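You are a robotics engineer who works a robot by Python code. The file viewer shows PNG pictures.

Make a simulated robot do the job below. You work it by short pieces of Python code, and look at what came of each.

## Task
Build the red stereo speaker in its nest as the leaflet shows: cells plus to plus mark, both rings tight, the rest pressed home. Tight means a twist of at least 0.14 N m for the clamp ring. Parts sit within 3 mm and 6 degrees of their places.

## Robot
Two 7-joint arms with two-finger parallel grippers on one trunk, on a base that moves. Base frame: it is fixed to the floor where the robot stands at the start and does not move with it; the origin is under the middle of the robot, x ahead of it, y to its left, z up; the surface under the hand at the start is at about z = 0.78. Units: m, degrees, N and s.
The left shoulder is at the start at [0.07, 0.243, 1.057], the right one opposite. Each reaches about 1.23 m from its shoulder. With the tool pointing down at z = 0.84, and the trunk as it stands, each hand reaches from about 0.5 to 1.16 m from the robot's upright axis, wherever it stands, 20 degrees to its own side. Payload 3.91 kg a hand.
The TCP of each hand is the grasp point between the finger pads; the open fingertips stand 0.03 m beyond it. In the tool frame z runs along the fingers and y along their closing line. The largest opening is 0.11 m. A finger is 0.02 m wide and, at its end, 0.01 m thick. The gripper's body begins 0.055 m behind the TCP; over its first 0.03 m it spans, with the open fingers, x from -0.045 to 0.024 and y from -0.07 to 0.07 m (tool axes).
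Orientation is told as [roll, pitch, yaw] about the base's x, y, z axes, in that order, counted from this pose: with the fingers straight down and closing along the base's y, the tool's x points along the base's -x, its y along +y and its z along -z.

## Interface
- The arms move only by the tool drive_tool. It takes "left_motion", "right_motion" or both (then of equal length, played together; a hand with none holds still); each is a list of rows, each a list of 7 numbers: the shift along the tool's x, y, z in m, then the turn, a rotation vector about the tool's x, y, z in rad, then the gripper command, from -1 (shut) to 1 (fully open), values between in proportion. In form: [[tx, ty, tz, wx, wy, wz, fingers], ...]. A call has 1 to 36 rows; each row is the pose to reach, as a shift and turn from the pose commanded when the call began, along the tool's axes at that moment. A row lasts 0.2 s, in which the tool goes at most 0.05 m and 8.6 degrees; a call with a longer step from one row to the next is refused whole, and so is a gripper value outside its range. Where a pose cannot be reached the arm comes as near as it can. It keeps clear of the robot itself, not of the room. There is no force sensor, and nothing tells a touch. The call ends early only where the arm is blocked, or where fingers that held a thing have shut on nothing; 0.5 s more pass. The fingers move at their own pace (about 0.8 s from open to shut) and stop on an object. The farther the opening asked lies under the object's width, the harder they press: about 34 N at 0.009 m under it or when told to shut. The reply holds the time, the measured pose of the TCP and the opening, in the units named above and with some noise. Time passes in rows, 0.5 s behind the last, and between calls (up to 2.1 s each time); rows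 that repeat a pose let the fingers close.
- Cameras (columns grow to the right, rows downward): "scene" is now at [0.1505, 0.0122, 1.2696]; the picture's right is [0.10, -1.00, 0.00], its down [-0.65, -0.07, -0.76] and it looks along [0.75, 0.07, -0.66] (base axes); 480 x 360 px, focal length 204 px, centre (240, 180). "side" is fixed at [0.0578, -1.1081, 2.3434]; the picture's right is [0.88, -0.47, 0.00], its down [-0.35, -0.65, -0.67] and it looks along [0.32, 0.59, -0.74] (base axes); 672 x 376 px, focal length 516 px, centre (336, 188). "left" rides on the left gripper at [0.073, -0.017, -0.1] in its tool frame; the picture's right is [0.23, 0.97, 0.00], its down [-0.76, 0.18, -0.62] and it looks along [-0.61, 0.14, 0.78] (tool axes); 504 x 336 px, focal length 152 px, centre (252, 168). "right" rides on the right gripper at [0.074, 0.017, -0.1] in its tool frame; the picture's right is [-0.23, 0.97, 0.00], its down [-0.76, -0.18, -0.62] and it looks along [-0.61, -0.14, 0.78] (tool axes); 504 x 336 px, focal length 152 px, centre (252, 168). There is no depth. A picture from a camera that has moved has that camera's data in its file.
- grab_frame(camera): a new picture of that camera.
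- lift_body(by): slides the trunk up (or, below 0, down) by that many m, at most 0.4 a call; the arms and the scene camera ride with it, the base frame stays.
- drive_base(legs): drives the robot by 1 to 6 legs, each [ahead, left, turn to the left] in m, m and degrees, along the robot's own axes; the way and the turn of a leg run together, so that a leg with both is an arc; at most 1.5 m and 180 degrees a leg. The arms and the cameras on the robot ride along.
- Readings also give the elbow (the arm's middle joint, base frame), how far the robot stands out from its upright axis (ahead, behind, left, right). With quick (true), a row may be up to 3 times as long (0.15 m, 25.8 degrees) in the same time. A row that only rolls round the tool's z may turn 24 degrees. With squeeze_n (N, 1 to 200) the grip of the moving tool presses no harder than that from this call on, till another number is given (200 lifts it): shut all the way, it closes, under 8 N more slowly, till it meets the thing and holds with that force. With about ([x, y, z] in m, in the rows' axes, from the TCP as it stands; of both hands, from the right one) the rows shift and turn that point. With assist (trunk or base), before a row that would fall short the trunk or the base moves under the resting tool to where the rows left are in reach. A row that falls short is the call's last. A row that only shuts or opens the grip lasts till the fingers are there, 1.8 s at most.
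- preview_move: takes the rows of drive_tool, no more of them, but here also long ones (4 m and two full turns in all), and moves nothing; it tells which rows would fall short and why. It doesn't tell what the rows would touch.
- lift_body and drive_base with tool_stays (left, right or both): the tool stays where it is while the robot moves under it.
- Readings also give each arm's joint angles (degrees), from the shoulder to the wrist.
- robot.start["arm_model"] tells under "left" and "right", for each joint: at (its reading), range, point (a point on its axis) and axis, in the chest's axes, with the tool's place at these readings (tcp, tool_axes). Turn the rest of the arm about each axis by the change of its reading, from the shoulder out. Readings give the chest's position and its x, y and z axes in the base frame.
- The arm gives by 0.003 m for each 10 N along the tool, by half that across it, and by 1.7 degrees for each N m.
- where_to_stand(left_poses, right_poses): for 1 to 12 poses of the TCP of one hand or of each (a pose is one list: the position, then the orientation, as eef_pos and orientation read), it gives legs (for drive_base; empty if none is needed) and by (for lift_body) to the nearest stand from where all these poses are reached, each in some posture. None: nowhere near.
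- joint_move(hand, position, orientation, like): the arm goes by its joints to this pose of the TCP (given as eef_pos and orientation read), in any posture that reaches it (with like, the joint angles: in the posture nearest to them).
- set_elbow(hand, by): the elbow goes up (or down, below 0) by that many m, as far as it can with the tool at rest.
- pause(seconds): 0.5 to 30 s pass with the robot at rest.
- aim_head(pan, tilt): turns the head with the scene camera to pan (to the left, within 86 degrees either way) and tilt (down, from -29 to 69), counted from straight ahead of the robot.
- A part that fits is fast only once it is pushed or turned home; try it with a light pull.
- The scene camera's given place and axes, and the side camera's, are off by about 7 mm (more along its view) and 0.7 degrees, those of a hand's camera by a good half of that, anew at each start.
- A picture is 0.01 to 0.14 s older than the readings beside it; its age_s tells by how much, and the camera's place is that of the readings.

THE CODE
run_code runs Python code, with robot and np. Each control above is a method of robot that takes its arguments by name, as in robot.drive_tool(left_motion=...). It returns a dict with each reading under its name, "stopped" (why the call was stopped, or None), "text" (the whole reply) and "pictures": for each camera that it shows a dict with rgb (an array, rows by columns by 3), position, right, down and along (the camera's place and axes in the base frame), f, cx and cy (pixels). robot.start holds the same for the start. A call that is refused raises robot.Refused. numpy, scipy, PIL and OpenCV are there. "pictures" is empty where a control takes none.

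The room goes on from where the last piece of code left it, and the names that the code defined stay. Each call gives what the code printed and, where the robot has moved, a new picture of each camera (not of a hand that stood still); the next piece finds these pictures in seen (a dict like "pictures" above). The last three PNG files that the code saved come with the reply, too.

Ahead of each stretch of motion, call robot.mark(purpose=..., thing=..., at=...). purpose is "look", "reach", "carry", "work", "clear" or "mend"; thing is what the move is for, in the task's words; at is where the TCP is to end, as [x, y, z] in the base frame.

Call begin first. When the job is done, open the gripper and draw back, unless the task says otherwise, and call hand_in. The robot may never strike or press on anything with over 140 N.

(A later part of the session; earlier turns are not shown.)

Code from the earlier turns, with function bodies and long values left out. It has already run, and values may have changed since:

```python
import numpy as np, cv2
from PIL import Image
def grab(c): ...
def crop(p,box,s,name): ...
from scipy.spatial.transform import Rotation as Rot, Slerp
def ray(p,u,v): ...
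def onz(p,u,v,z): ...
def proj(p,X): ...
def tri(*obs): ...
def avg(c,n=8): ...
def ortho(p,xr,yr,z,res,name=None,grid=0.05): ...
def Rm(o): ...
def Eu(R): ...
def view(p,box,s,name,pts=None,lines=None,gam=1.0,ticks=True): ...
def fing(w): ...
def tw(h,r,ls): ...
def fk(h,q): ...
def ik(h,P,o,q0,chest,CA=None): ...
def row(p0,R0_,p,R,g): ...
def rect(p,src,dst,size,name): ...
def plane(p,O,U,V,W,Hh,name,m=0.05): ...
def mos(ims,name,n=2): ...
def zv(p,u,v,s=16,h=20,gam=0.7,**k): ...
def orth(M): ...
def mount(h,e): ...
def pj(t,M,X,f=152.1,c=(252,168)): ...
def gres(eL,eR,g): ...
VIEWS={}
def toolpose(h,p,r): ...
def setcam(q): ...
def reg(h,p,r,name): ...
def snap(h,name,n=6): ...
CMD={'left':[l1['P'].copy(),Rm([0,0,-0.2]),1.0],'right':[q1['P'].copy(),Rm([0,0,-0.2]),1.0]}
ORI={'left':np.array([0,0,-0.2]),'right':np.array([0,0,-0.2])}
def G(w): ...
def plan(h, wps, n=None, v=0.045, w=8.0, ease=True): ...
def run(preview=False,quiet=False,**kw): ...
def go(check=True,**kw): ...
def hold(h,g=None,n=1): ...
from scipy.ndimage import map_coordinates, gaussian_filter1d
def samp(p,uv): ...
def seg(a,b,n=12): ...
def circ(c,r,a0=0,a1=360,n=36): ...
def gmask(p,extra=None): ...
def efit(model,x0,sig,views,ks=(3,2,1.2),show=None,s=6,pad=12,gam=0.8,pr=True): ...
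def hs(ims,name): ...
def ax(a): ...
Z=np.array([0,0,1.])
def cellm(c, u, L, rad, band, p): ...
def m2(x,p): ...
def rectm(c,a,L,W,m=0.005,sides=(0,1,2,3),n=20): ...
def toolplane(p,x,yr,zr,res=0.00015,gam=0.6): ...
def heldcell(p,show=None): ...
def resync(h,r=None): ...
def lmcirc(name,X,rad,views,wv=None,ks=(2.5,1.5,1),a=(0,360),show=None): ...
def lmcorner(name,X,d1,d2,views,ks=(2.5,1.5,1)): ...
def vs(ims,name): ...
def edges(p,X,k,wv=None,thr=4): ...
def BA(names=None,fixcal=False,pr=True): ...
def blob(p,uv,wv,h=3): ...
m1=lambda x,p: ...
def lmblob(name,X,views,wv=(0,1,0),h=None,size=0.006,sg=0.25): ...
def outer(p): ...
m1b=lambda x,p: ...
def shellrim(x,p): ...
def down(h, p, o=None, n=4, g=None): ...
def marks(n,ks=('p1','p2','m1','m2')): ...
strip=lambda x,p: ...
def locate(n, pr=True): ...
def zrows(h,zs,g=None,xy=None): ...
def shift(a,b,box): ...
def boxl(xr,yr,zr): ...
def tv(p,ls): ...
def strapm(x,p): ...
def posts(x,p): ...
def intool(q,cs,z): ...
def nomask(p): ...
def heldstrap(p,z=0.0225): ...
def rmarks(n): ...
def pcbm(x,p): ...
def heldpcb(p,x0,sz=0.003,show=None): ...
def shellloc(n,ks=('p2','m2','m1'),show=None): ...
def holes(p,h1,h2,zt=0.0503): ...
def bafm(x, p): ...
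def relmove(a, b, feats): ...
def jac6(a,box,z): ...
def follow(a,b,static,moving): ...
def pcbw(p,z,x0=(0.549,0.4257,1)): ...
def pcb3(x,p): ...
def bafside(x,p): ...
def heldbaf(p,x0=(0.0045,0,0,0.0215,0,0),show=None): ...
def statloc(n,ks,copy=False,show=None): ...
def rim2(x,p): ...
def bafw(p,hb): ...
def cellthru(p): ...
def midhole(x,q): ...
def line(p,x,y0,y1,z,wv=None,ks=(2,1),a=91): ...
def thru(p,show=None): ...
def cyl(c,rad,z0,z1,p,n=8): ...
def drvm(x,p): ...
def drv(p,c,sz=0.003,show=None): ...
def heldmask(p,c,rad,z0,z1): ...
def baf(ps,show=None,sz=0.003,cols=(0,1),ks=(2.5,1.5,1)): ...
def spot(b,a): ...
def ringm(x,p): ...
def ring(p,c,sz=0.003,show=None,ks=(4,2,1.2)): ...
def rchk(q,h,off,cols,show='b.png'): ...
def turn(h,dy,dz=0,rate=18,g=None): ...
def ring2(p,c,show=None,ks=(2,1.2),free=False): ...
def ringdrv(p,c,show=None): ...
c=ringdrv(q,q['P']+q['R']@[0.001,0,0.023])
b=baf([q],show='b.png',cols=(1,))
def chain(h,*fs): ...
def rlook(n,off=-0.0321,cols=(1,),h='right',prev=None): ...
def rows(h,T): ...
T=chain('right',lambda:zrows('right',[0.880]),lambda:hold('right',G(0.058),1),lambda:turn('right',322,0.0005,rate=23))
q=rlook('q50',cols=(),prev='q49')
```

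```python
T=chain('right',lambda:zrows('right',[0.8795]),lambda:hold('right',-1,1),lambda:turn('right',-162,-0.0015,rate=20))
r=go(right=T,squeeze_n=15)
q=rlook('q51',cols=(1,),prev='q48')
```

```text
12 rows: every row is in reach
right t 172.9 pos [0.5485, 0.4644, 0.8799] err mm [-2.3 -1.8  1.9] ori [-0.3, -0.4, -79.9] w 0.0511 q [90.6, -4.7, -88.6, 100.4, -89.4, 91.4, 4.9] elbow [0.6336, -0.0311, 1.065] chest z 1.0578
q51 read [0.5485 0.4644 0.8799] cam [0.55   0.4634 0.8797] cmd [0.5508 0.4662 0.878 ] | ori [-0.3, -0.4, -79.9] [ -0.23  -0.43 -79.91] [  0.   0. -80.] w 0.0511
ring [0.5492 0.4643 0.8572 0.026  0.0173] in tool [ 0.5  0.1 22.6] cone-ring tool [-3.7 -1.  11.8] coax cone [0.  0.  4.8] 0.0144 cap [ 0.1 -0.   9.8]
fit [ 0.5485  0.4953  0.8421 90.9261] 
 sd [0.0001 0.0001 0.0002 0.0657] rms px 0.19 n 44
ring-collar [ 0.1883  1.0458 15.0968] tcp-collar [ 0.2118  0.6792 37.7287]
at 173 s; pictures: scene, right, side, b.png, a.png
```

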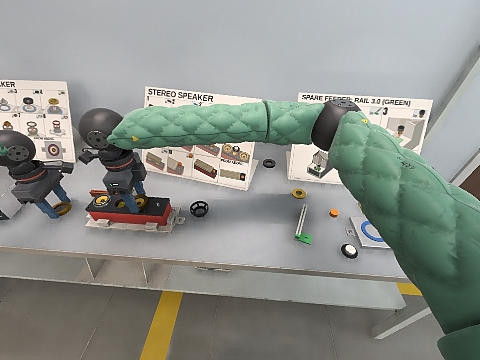

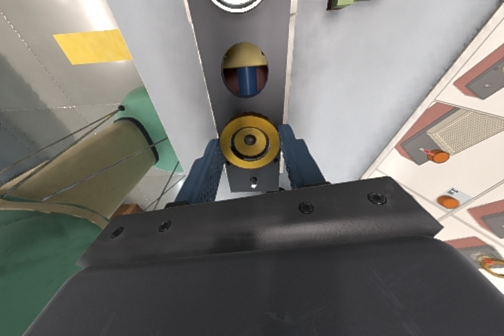

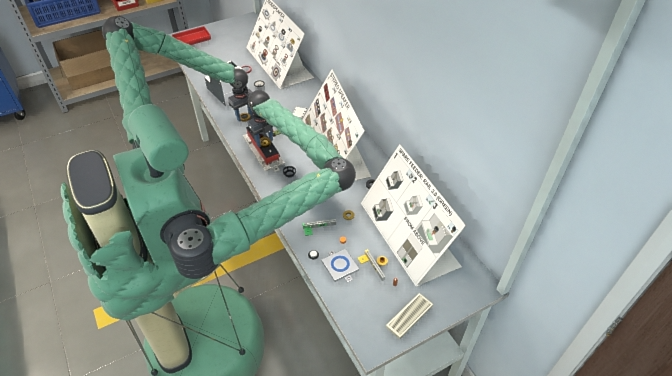

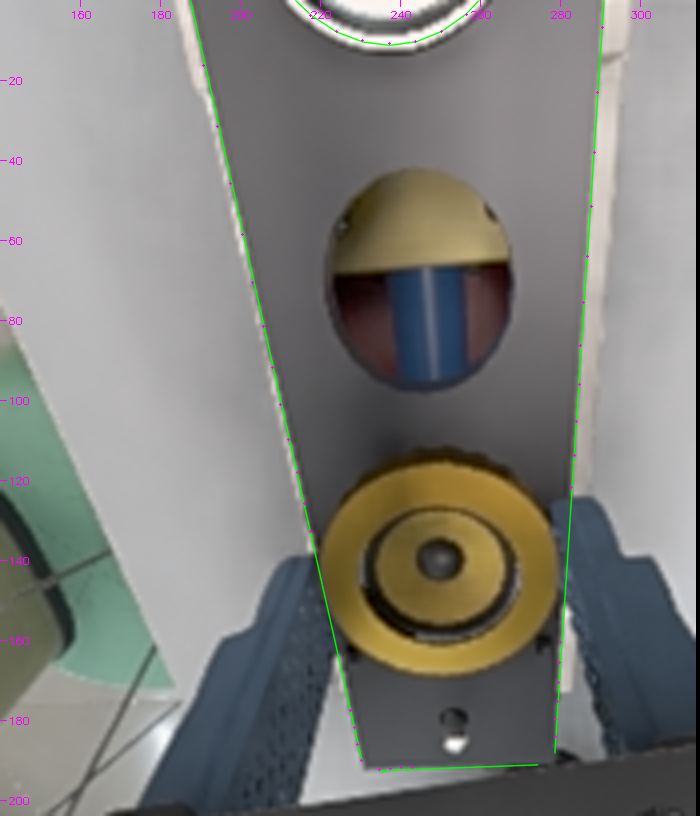

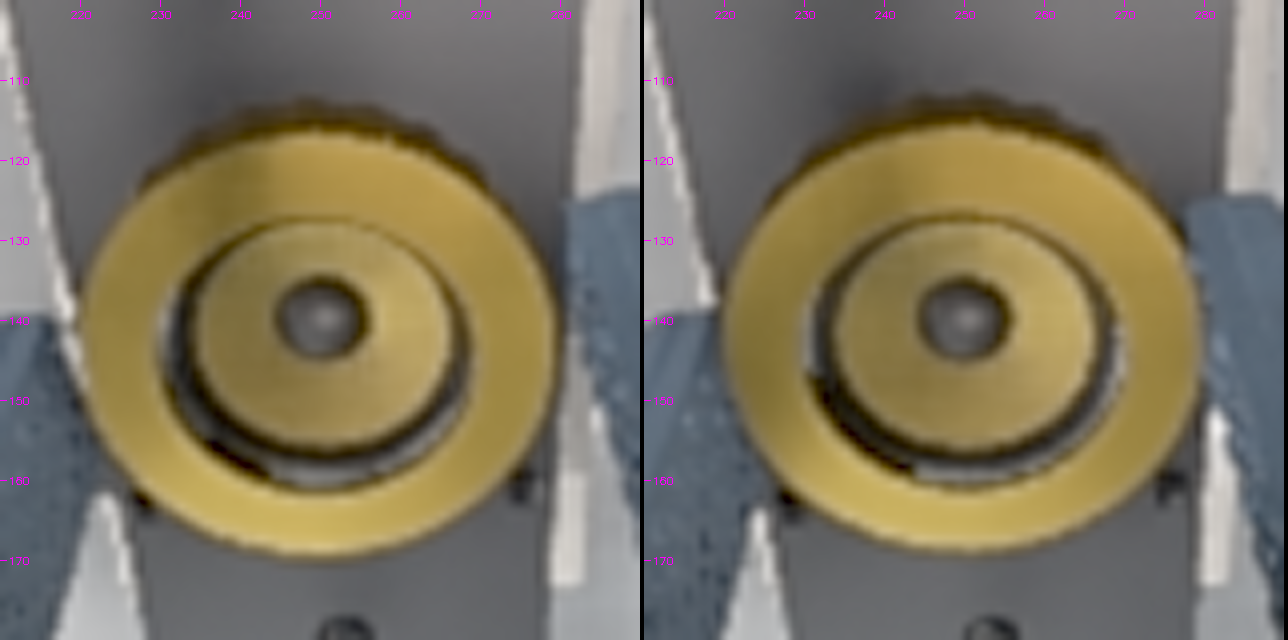

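```python
r=go(right=turn('right',-160,-0.0007,rate=20))
q=rlook('q52',cols=(),prev='q49')
```

```text
9 rows: every row is in reach
right t 175.2 pos [0.5499, 0.4627, 0.879] err mm [-0.9 -3.5  1.7] ori [0.4, 0.6, 119.8] w 0.0509 q [91.3, -4.7, -89.3, 100.5, -88.9, 90.8, 165.2] elbow [0.6374, -0.0324, 1.0724] chest z 1.0571
q52 read [0.5499 0.4627 0.879 ] cam [0.5499 0.4618 0.8789] cmd [0.5508 0.4662 0.8773] | ori [0.4, 0.6, 119.8] [  0.35   0.66 119.81] [  0.   0. 120.] w 0.0509
ring [0.5488 0.4637 0.8566 0.026  0.0171] in tool [-2.1  0.1 22.3] cone-ring tool [-4.3 -1.2 11.3] coax cone [-0.  -0.1  3.7] 0.0143 cap [-0.1 -0.   8.7]
fit [ 0.5481  0.4967  0.842  90.8067] 
 sd [0.0001 0.0001 0.0003 0.0968] rms px 0.13 n 37
ring-collar [ 0.2422 -0.8878 14.6214] tcp-collar [ 1.3336 -2.3671 36.9423]
at 175 s; pictures: scene, right, side, b.png, a.png
```

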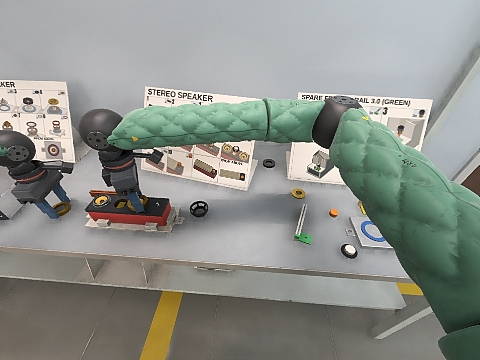

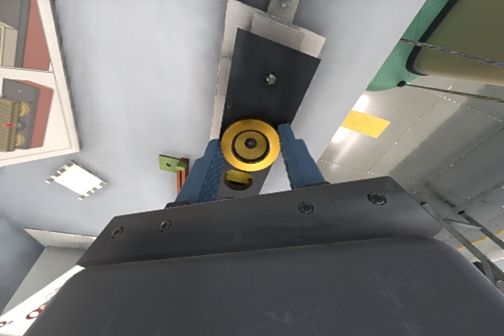

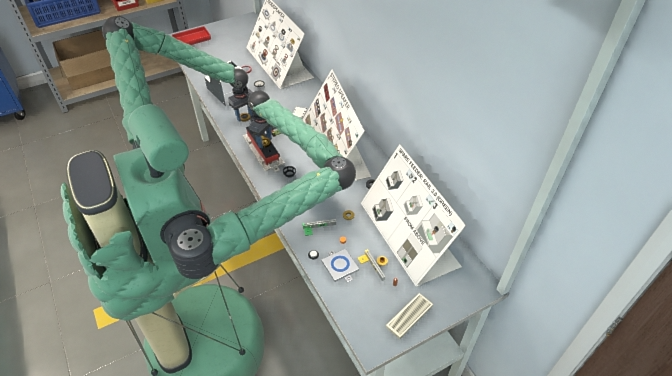

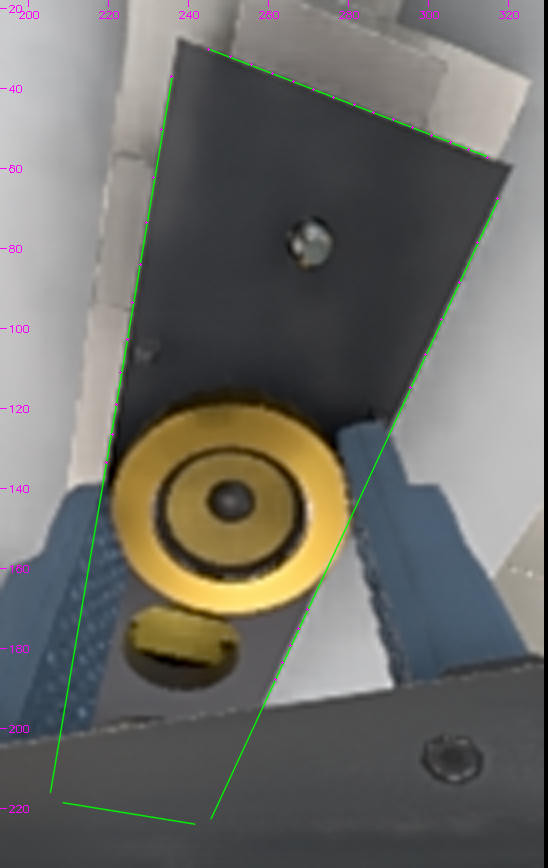

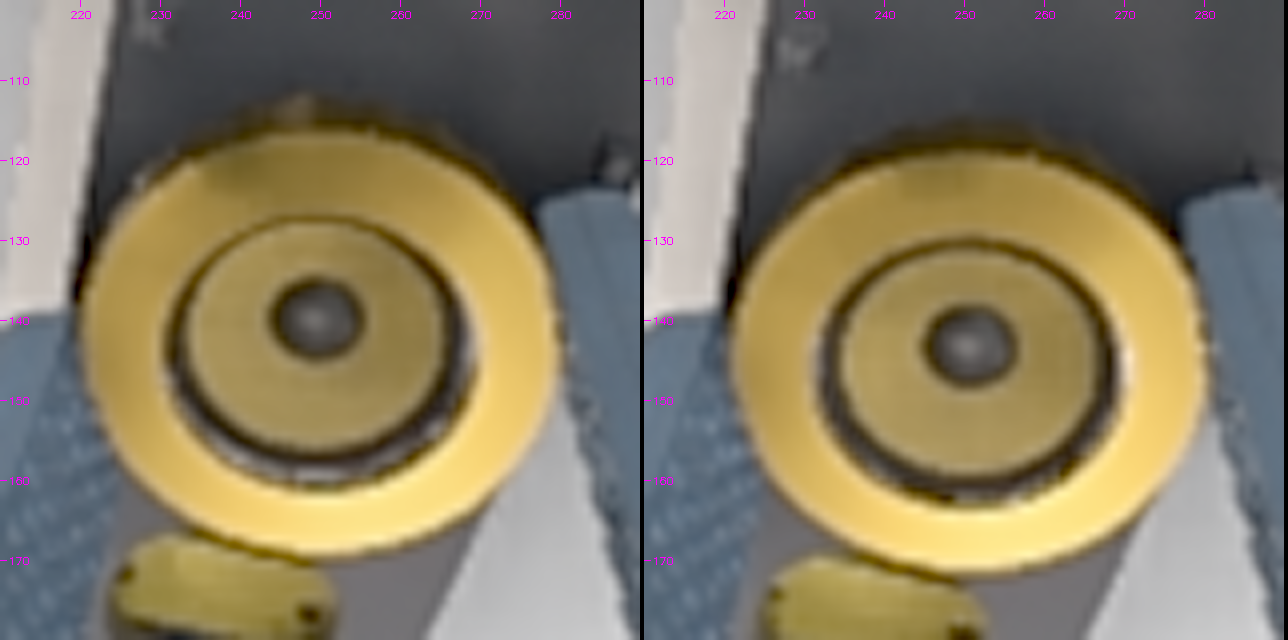

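```python
T=chain('right',lambda:hold('right',G(0.058),1),lambda:turn('right',160,0.002,rate=23))
r=go(right=T)
q=rlook('q53',cols=(1,),prev='q51')
def ribs(n,c=None):
    p=VIEWS[n]
    import io,contextlib
    with contextlib.redirect_stdout(io.StringIO()):
        c=ringdrv(p,p['P']+p['R']@[0.000,0,0.022]) if c is None else c
    a0=cyl(c,0.026,0,1,p)[1];A=a0+np.arange(-55,55,0.25);a=np.radians(A)
    zs=np.arange(0.004,-0.016,-0.0002)
    X=np.stack([c[0]+0.026*np.cos(a)[None]+0*zs[:,None],c[1]+0.026*np.sin(a)[None]+0*zs[:,None],c[2]+zs[:,None]+0*a[None]],-1)
    I=samp(p,proj(p,X))
    s=I[(zs<-0.008)&(zs>-0.012)].mean((0,2));s=s-gaussian_filter1d(s,30);w=np.hanning(len(s))
    Ns=np.arange(14,40);F=np.array([(s*w*np.exp(-1j*N*(a-np.radians(a0)))).sum() for N in Ns])/w.sum()
    k=abs(F).argmax();f=F[Ns==24][0];rel=-np.degrees(np.angle(f))/24
    print(n,'best N',Ns[k],'amp %.2f'%abs(F[k]),'| N24 amp %.2f'%abs(f),'phase rel cam %.1f'%(rel%15),'world %.1f'%((rel+a0)%15))
    return (255*np.clip(I/255,0,1)**0.6).astype(np.uint8)
ims=[ribs('q43',VIEWS['q43']['P']+VIEWS['q43']['R']@[-0.0007,-0.0001,0.0227])]+[ribs(n) for n in('q46','q47','q48','q49','q50','q51','q52','q53')]
Image.fromarray(cv2.resize(np.vstack(ims),None,fx=2,fy=1)).save('c.png')
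```

```text
9 rows: every row is in reach
right t 177.7 pos [0.5494, 0.4637, 0.8795] err mm [-1.4 -2.5  0.2] ori [0.0, -0.3, -80.0] w 0.0576 q [90.9, -4.7, -88.9, 100.6, -89.3, 91.0, 5.1] elbow [0.6354, -0.0331, 1.0689] chest z 1.0575
q53 read [0.5494 0.4637 0.8795] cam [0.5486 0.4651 0.8802] cmd [0.5508 0.4662 0.8793] | ori [0.0, -0.3, -80.0] [ -0.13  -0.3  -79.95] [  0.   0. -80.] w 0.0576
ring [0.5492 0.464  0.8563 0.026  0.0174] in tool [-0.3  0.2 23.6] cone-ring tool [-3.6 -0.8 11.1] coax cone [-0.   0.1  4.6] 0.0144 cap [0.  0.  9.5]
fit [ 0.5485  0.4954  0.8419 91.0698] 
 sd [0.0001 0.0001 0.0002 0.0644] rms px 0.21 n 43
ring-collar [ 0.1025  0.6951 14.3281] tcp-collar [-0.114   1.1308 37.9221]
q43 best N 25 amp 3.81 | N24 amp 3.59 phase rel cam 10.5 world 13.5
q46 best N 34 amp 0.64 | N24 amp 0.61 phase rel cam 0.1 world 7.1
q47 best N 24 amp 1.70 | N24 amp 1.70 phase rel cam 13.1 world 7.9
q48 best N 25 amp 2.22 | N24 amp 2.01 phase rel cam 12.1 world 6.6
q49 best N 17 amp 1.07 | N24 amp 0.48 phase rel cam 5.9 world 6.6
q50 best N 28 amp 0.61 | N24 amp 0.39 phase rel cam 11.9 world 4.2
q51 best N 25 amp 2.40 | N24 amp 2.27 phase rel cam 5.3 world 0.3
q52 best N 28 amp 0.86 | N24 amp 0.29 phase rel cam 12.1 world 12.8
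q53 best N 25 amp 2.67 | N24 amp 2.45 phase rel cam 1.0 world 11.4
at 178 s; pictures: scene, right, side, b.png, a.png, c.png
```

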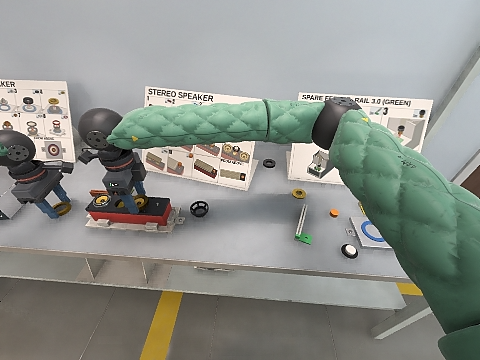

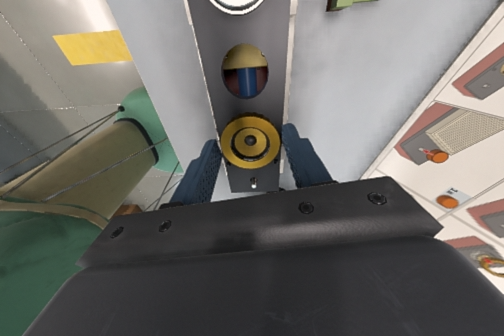

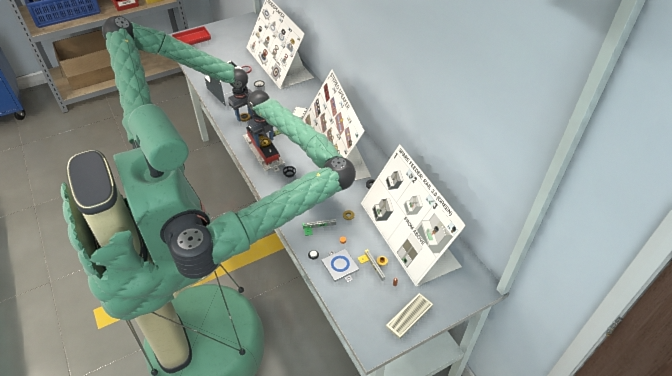

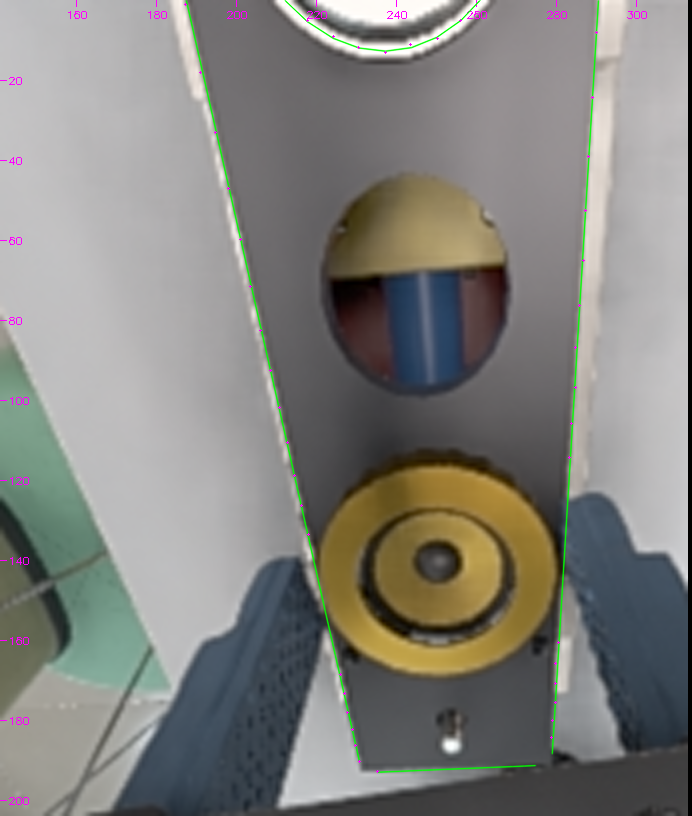

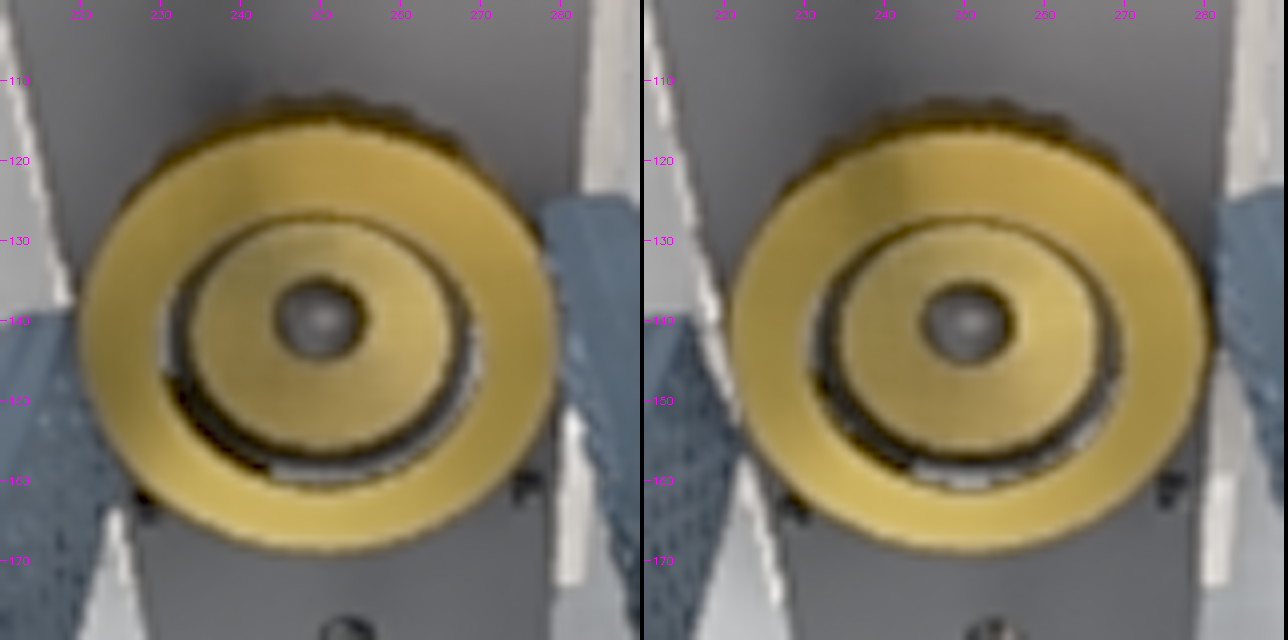

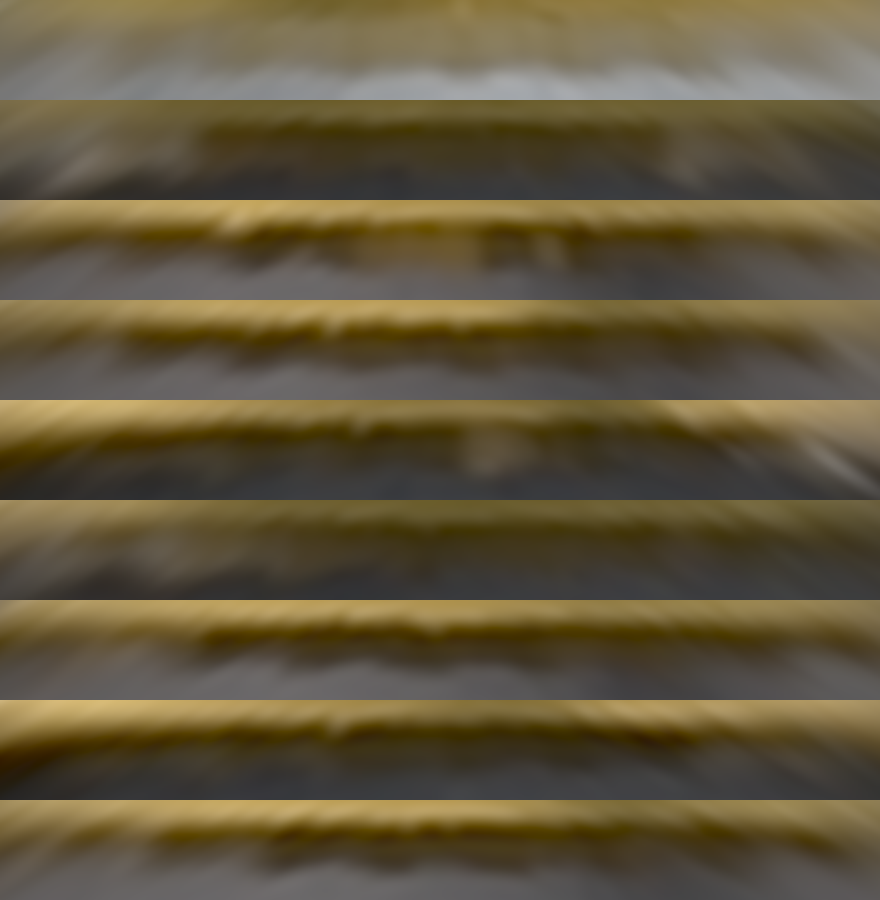

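```python
T=chain('right',lambda:zrows('right',[0.8783]),lambda:hold('right',-1,1),lambda:turn('right',-37.5,0,rate=10))
r=go(right=T,squeeze_n=18)
q=rlook('q54',cols=(),prev='q53');im=ribs('q54')
Image.fromarray(cv2.resize(np.vstack([ims[-1],im]),None,fx=2,fy=2)).save('c.png')
```

```text
7 rows: every row is in reach
right t 179.8 pos [0.5501, 0.4644, 0.8793] err mm [-0.7 -1.8  1. ] ori [0.0, -0.1, -117.8] w 0.0508 q [91.0, -4.6, -89.0, 100.6, -89.1, 90.5, 42.7] elbow [0.6365, -0.0325, 1.0693] chest z 1.0576
q54 read [0.5501 0.4644 0.8793] cam [0.5496 0.4638 0.8801] cmd [0.5508 0.4662 0.8783] | ori [0.0, -0.1, -117.8] [  -0.09   -0.13 -117.71] [   0.     0.  -117.5] w 0.0508
ring [0.55   0.4641 0.8571 0.026  0.0174] in tool [ 0.1  0.1 22.6] cone-ring tool [-3.5 -0.9 11.3] coax cone [ 0.  -0.   4.8] 0.0144 cap [0.  0.  9.5]
fit [ 0.5487  0.4963  0.8424 91.0284] 
 sd [0.0014 0.0015 0.0022 0.079 ] rms px 0.06 n 22
ring-collar [ 0.6943 -0.0325 14.6833] tcp-collar [ 0.5808 -0.0514 37.2349]
q54 best N 25 amp 3.06 | N24 amp 2.97 phase rel cam 0.9 world 3.2
at 180 s; pictures: scene, right, side, b.png, a.png, c.png
```

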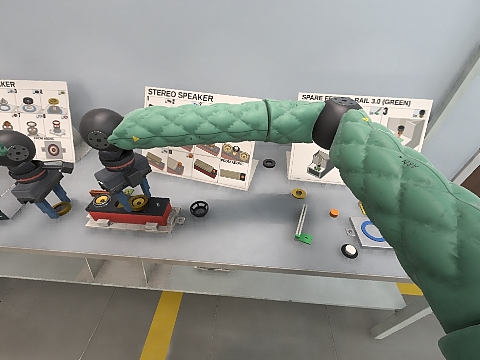

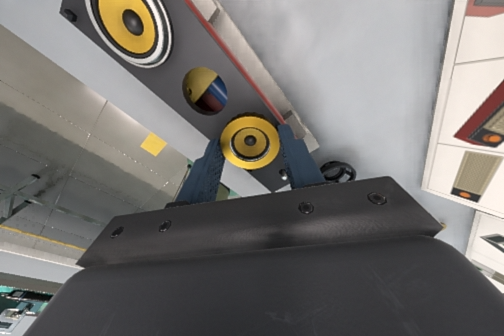

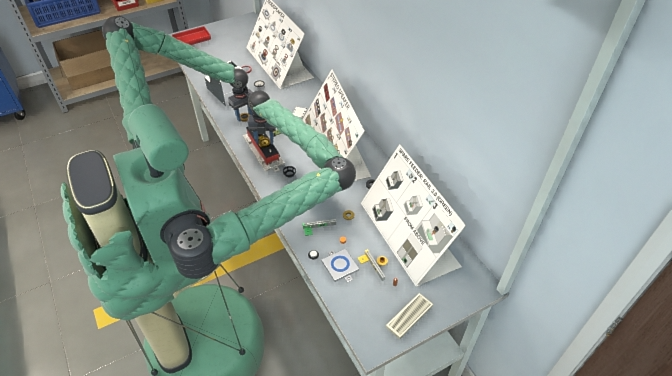

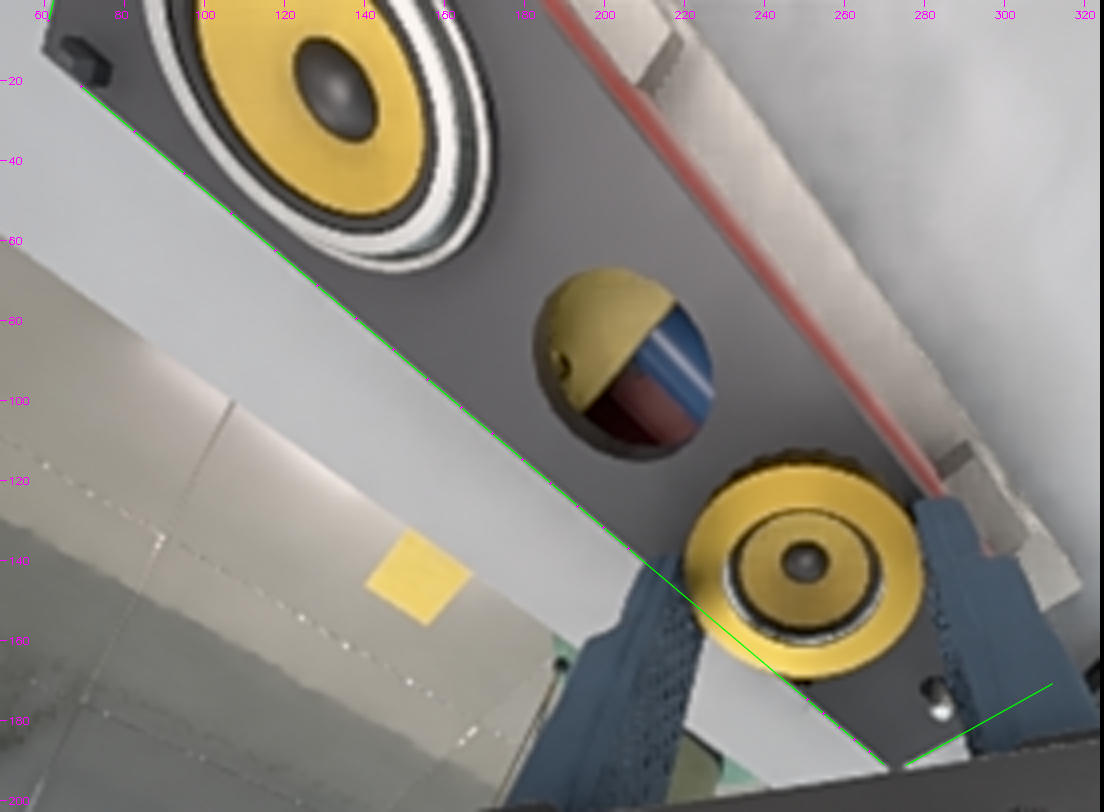

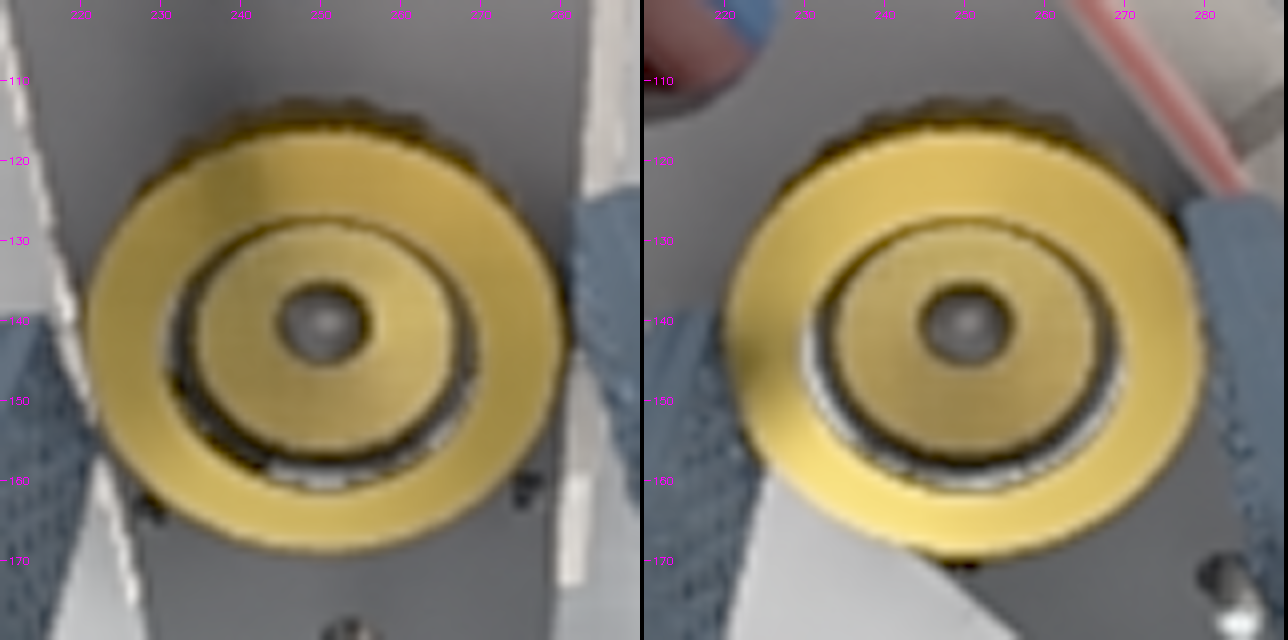

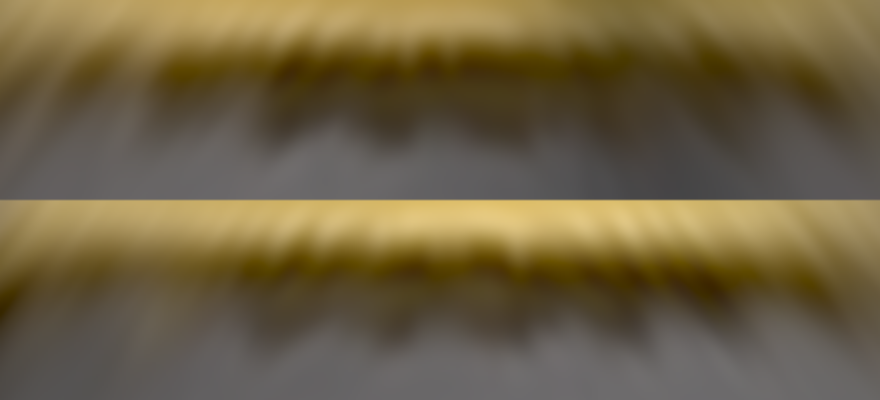

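```python
r=go(right=turn('right',-122.5,-0.0006,rate=18))
q=rlook('q55',cols=(),prev='q52');im2=ribs('q55')
Image.fromarray(cv2.resize(np.vstack([im,im2]),None,fx=2,fy=2)).save('c.png')
```

```text
8 rows: every row is in reach
right t 181.8 pos [0.5534, 0.4558, 0.8801] err mm [  2.6 -10.4   2.4] ori [0.8, 1.8, 121.2] w 0.051 q [91.8, -4.7, -89.6, 100.3, -88.4, 91.7, 163.6] elbow [0.6356, -0.0354, 1.0745] chest z 1.0584
q55 read [0.5534 0.4558 0.8801] cam [0.5528 0.4558 0.88  ] cmd [0.5508 0.4662 0.8777] | ori [0.8, 1.8, 121.2] [  0.87   1.74 121.13] [  0.   0. 120.] w 0.051
ring [0.5532 0.4536 0.8617 0.026  0.0179] in tool [ 1.3  0.8 18.5] cone-ring tool [-0.3 -1.5  5.6] coax cone [-0.2 -0.1  5.6] 0.0153 cap [-0.1 -0.1  4.5]
fit [ 0.5468  0.4963  0.8409 90.9718] 
 sd [0.0002 0.0001 0.0004 0.1315] rms px 0.26 n 30
ring-collar [  5.8455 -10.5803  20.8101] tcp-collar [ 5.7717 -8.3835 39.1976]
q55 best N 15 amp 0.58 | N24 amp 0.38 phase rel cam 4.4 world 6.6
at 182 s; pictures: scene, right, side, b.png, a.png, c.png
```

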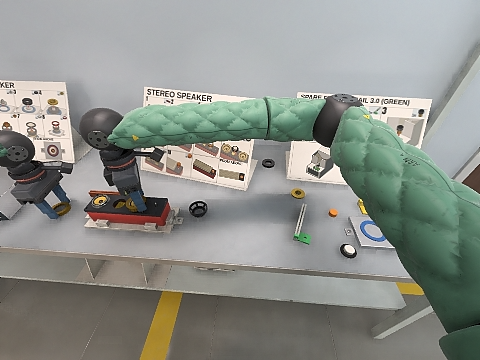

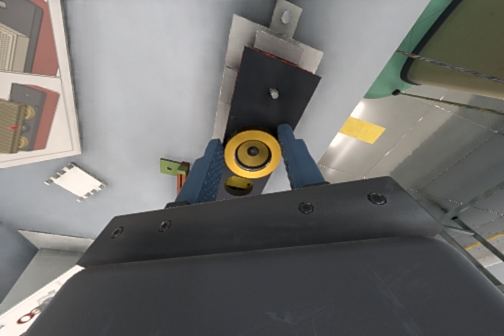

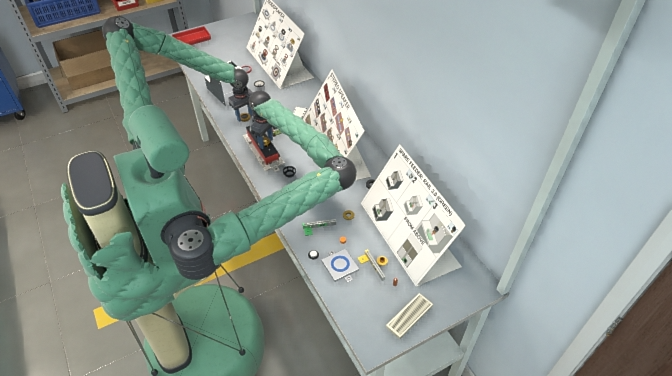

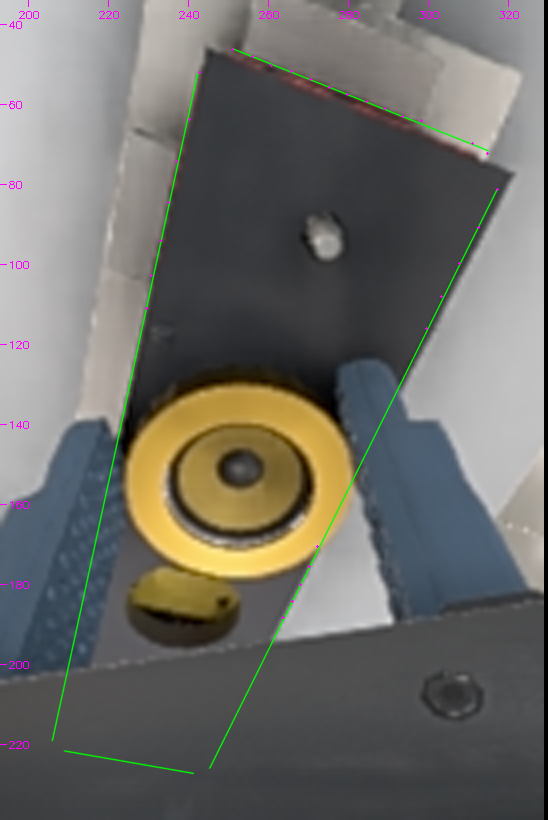

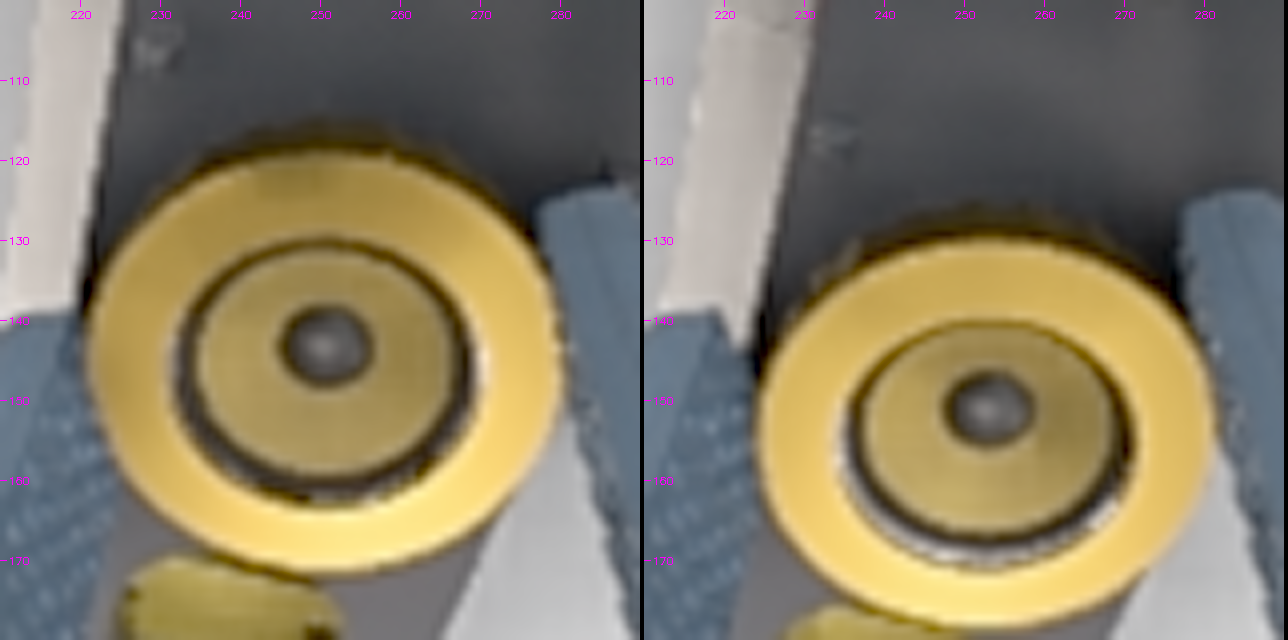

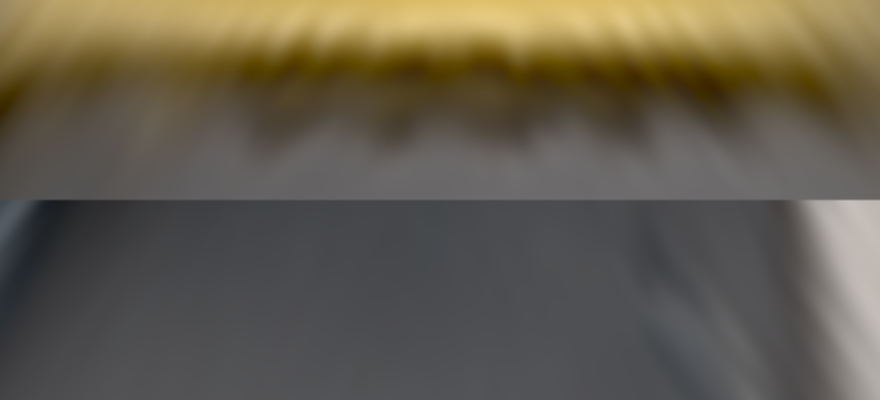

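```python
p=VIEWS['q54'];b=np.array([0.5487,0.4957,0.8422,91.0]);u,v=ax(b[3])
pg=spot(b,0.102)+0.0255*v
a1=view(p,(50,0,100,40),16,None,gam=0.6,lines=[seg(pg,pg+Z*0.005)])
S=avg('scene',12);a2=view(S,(80,175,190,240),11,'b.png',gam=0.7)
a3=view(q,(200,0,340,200),4,None,gam=0.6)
hs([a1,a3],'a.png')
D=avg('side',12);view(D,(235,100,305,180),12,'c.png',gam=0.7)
```

```text
at 182 s; pictures: b.png, a.png, c.png
```

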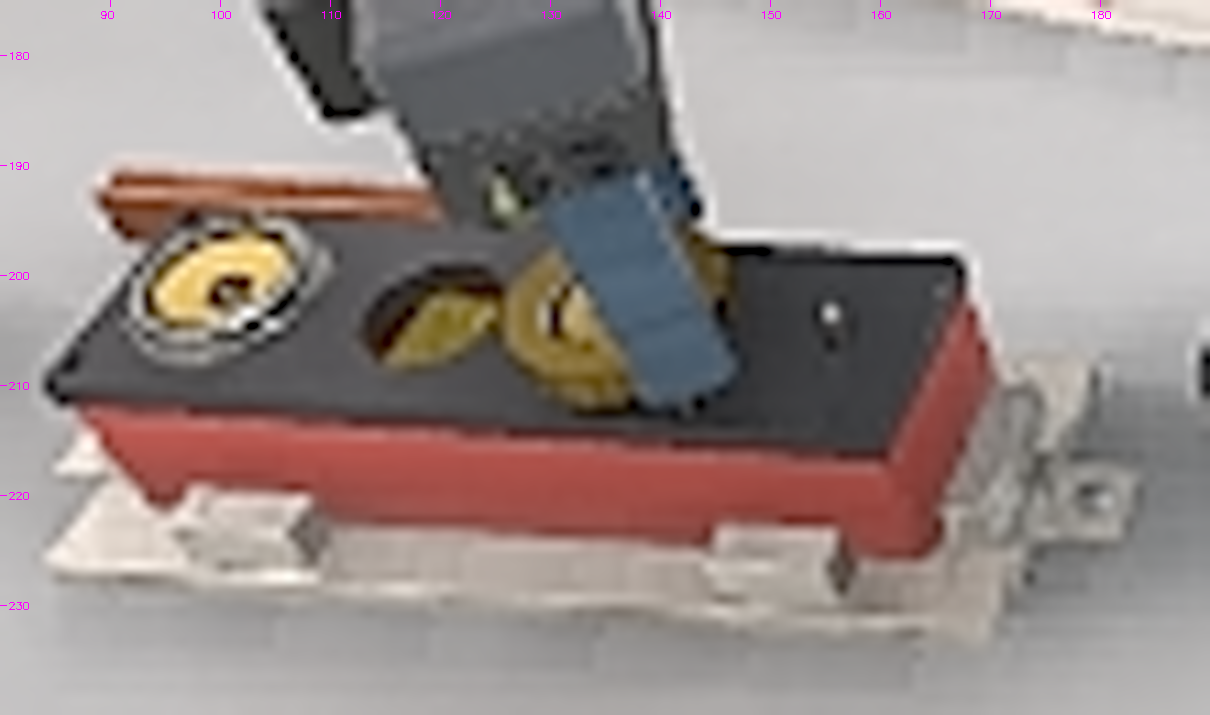

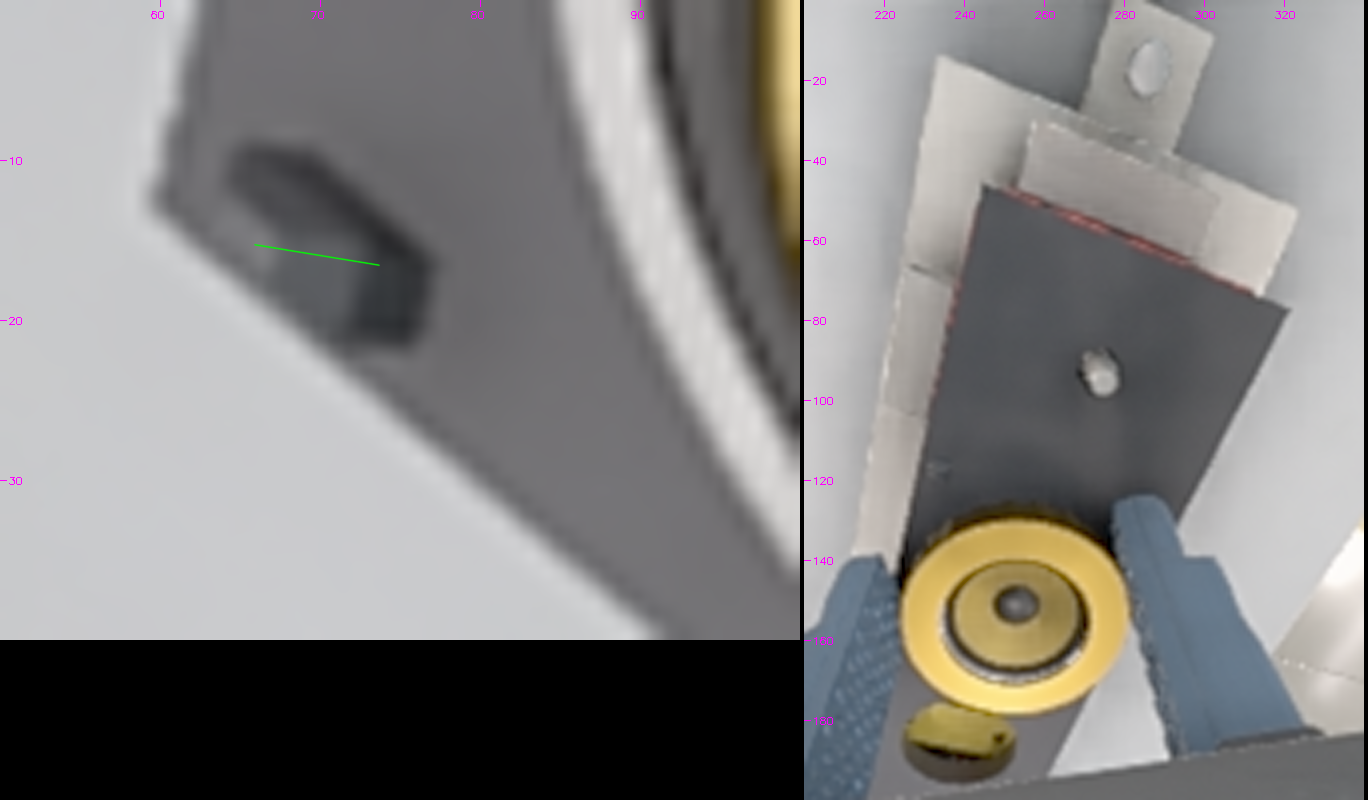

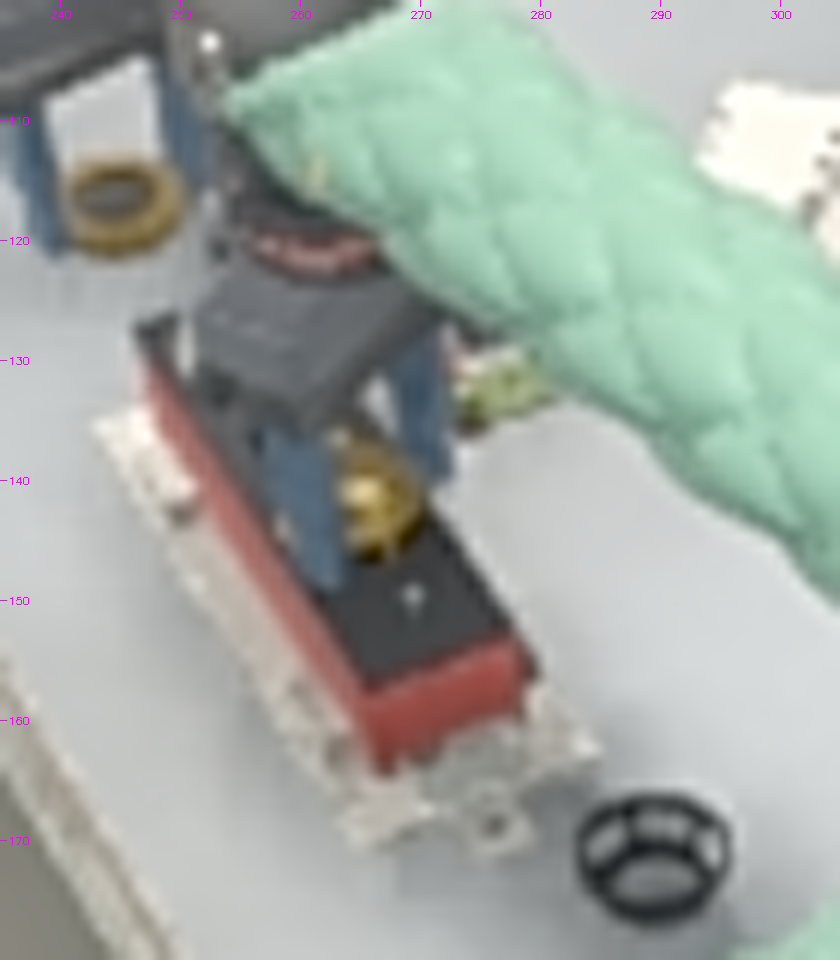

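```python
def Rb(x): return Rot.from_euler('xyz',[x[4],x[5],0],degrees=True).as_matrix()@Rot.from_euler('z',x[3],degrees=True).as_matrix()
def shellm(x,p,off=-0.0321,hgt=0.0143):
    R=Rb(x);f=lambda P:np.array(P)@R.T+x[:3];L,W=0.2151/2,0.0602/2
    d=R.T@(p['position']-x[:3])-[off,0,0];a=np.degrees(np.arctan2(d[1],d[0]))
    return [f(seg([-L+.003,W,0],[L-.003,W,0],40)),f(seg([-L+.003,-W,0],[L-.003,-W,0],40)),f(seg([-L,-W+.002,0],[-L,W-.002,0],20)),
      (f(circ([off,0,hgt],0.0263,a+115,a+245)),[-.5,-.5,0]),(f(circ([off,0,hgt],0.0263,a-55,a+55)),[-.5,-.5,0])]
from scipy.optimize import least_squares
def res(x):
    R=Rb(x);f=lambda P:np.array(P)@R.T+x[:3];L,W=0.2151/2,0.0602/2
    return (proj(q,f([[-L,-W,0],[-L,W,0],[-0.0321,0,0.0143]]))-[[244.7,46.3],[321,77.3],[252.9,155.3]]).ravel()
x0=least_squares(lambda x:np.r_[res(x),(x[2]-0.845)/0.003,x[4]/2],[0.545,0.497,0.845,91,0,-4]).x;print(x0,res(x0))
q['mask']=gmask(q)
x=efit(shellm,x0,[.003,.003,.003,1,2,3],[q],ks=(2,1.2,0.8),show='a.png')
R=Rb(x)
for sy in(1,-1):
    tips=np.array([[sx*0.01,sy*yy,0.030] for sx in(1,-1) for yy in(0.0255,0.035)])@q['R'].T+q['P']
    print(np.round((tips-x[:3])@R*1000,1))
print('ring in tool',((np.array([-0.0321,0,0.0143])@R.T+x[:3])-q['P'])@q['R'])
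```

```text
[ 0.5466  0.4977  0.8418 90.635   0.9032  2.4034] [ 0.4418 -0.0303 -0.1266 -0.5469 -0.4299  0.9059]
fit [ 0.547   0.4972  0.8419 90.4761 -0.9067 -0.878 ] 
 sd [0.0001 0.0001 0.0002 0.1035 0.1679 0.2459] rms px 0.21 n 115
[[-64.2  10.8   8. ]
 [-69.1  19.    8.2]
 [-47.   21.    7.8]
 [-51.9  29.2   8. ]]
[[-38.2 -33.    7. ]
 [-33.4 -41.2   6.8]
 [-21.  -22.8   6.8]
 [-16.2 -31.    6.6]]
ring in tool [-0.0121 -0.0001  0.023 ]
at 182 s; pictures: a.png
```

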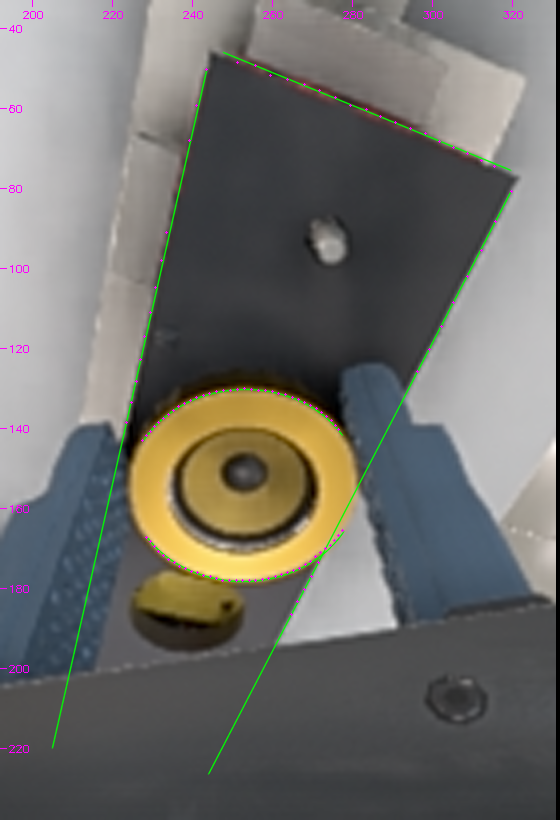

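```python
robot.mark(purpose='clear',thing='clamp ring',at=[0.549,0.464,0.88])
r=go(right=hold('right',G(0.062),1))
q=rlook('q56',cols=(),prev='q52')
S=avg('scene',10);D=avg('side',10)
hs([view(S,(325,200,385,270),10,None),view(D,(300,228,360,285),12,None)],'c.png')
```

```text
1 rows: every row is in reach
right t 182.7 pos [0.5484, 0.4636, 0.8784] err mm [-2.4 -2.6  0.7] ori [0.0, 0.0, 120.1] w 0.0626 q [91.2, -4.6, -89.3, 100.7, -89.1, 90.3, 165.0] elbow [0.6365, -0.0306, 1.0718] chest z 1.0568
q56 read [0.5484 0.4636 0.8784] cam [0.5491 0.4648 0.8787] cmd [0.5508 0.4662 0.8777] | ori [0.0, 0.0, 120.1] [  0.17   0.07 120.09] [  0.   0. 120.] w 0.0626
ring [0.548  0.4635 0.8568 0.026  0.0173] in tool [ 0.2  0.9 21.8] cone-ring tool [-3.9 -1.6 11.5] coax cone [ 0.1 -0.4  4.2] 0.0143 cap [ 0.  -0.2  9.4]
fit [ 0.5472  0.4966  0.8424 91.0619] 
 sd [0.0001 0.0001 0.0003 0.0904] rms px 0.10 n 38
ring-collar [ 0.2242 -0.9538 14.3955] tcp-collar [ 0.9505 -0.2908 36.1624]
at 183 s; pictures: scene, right, side, b.png, a.png, c.png
```

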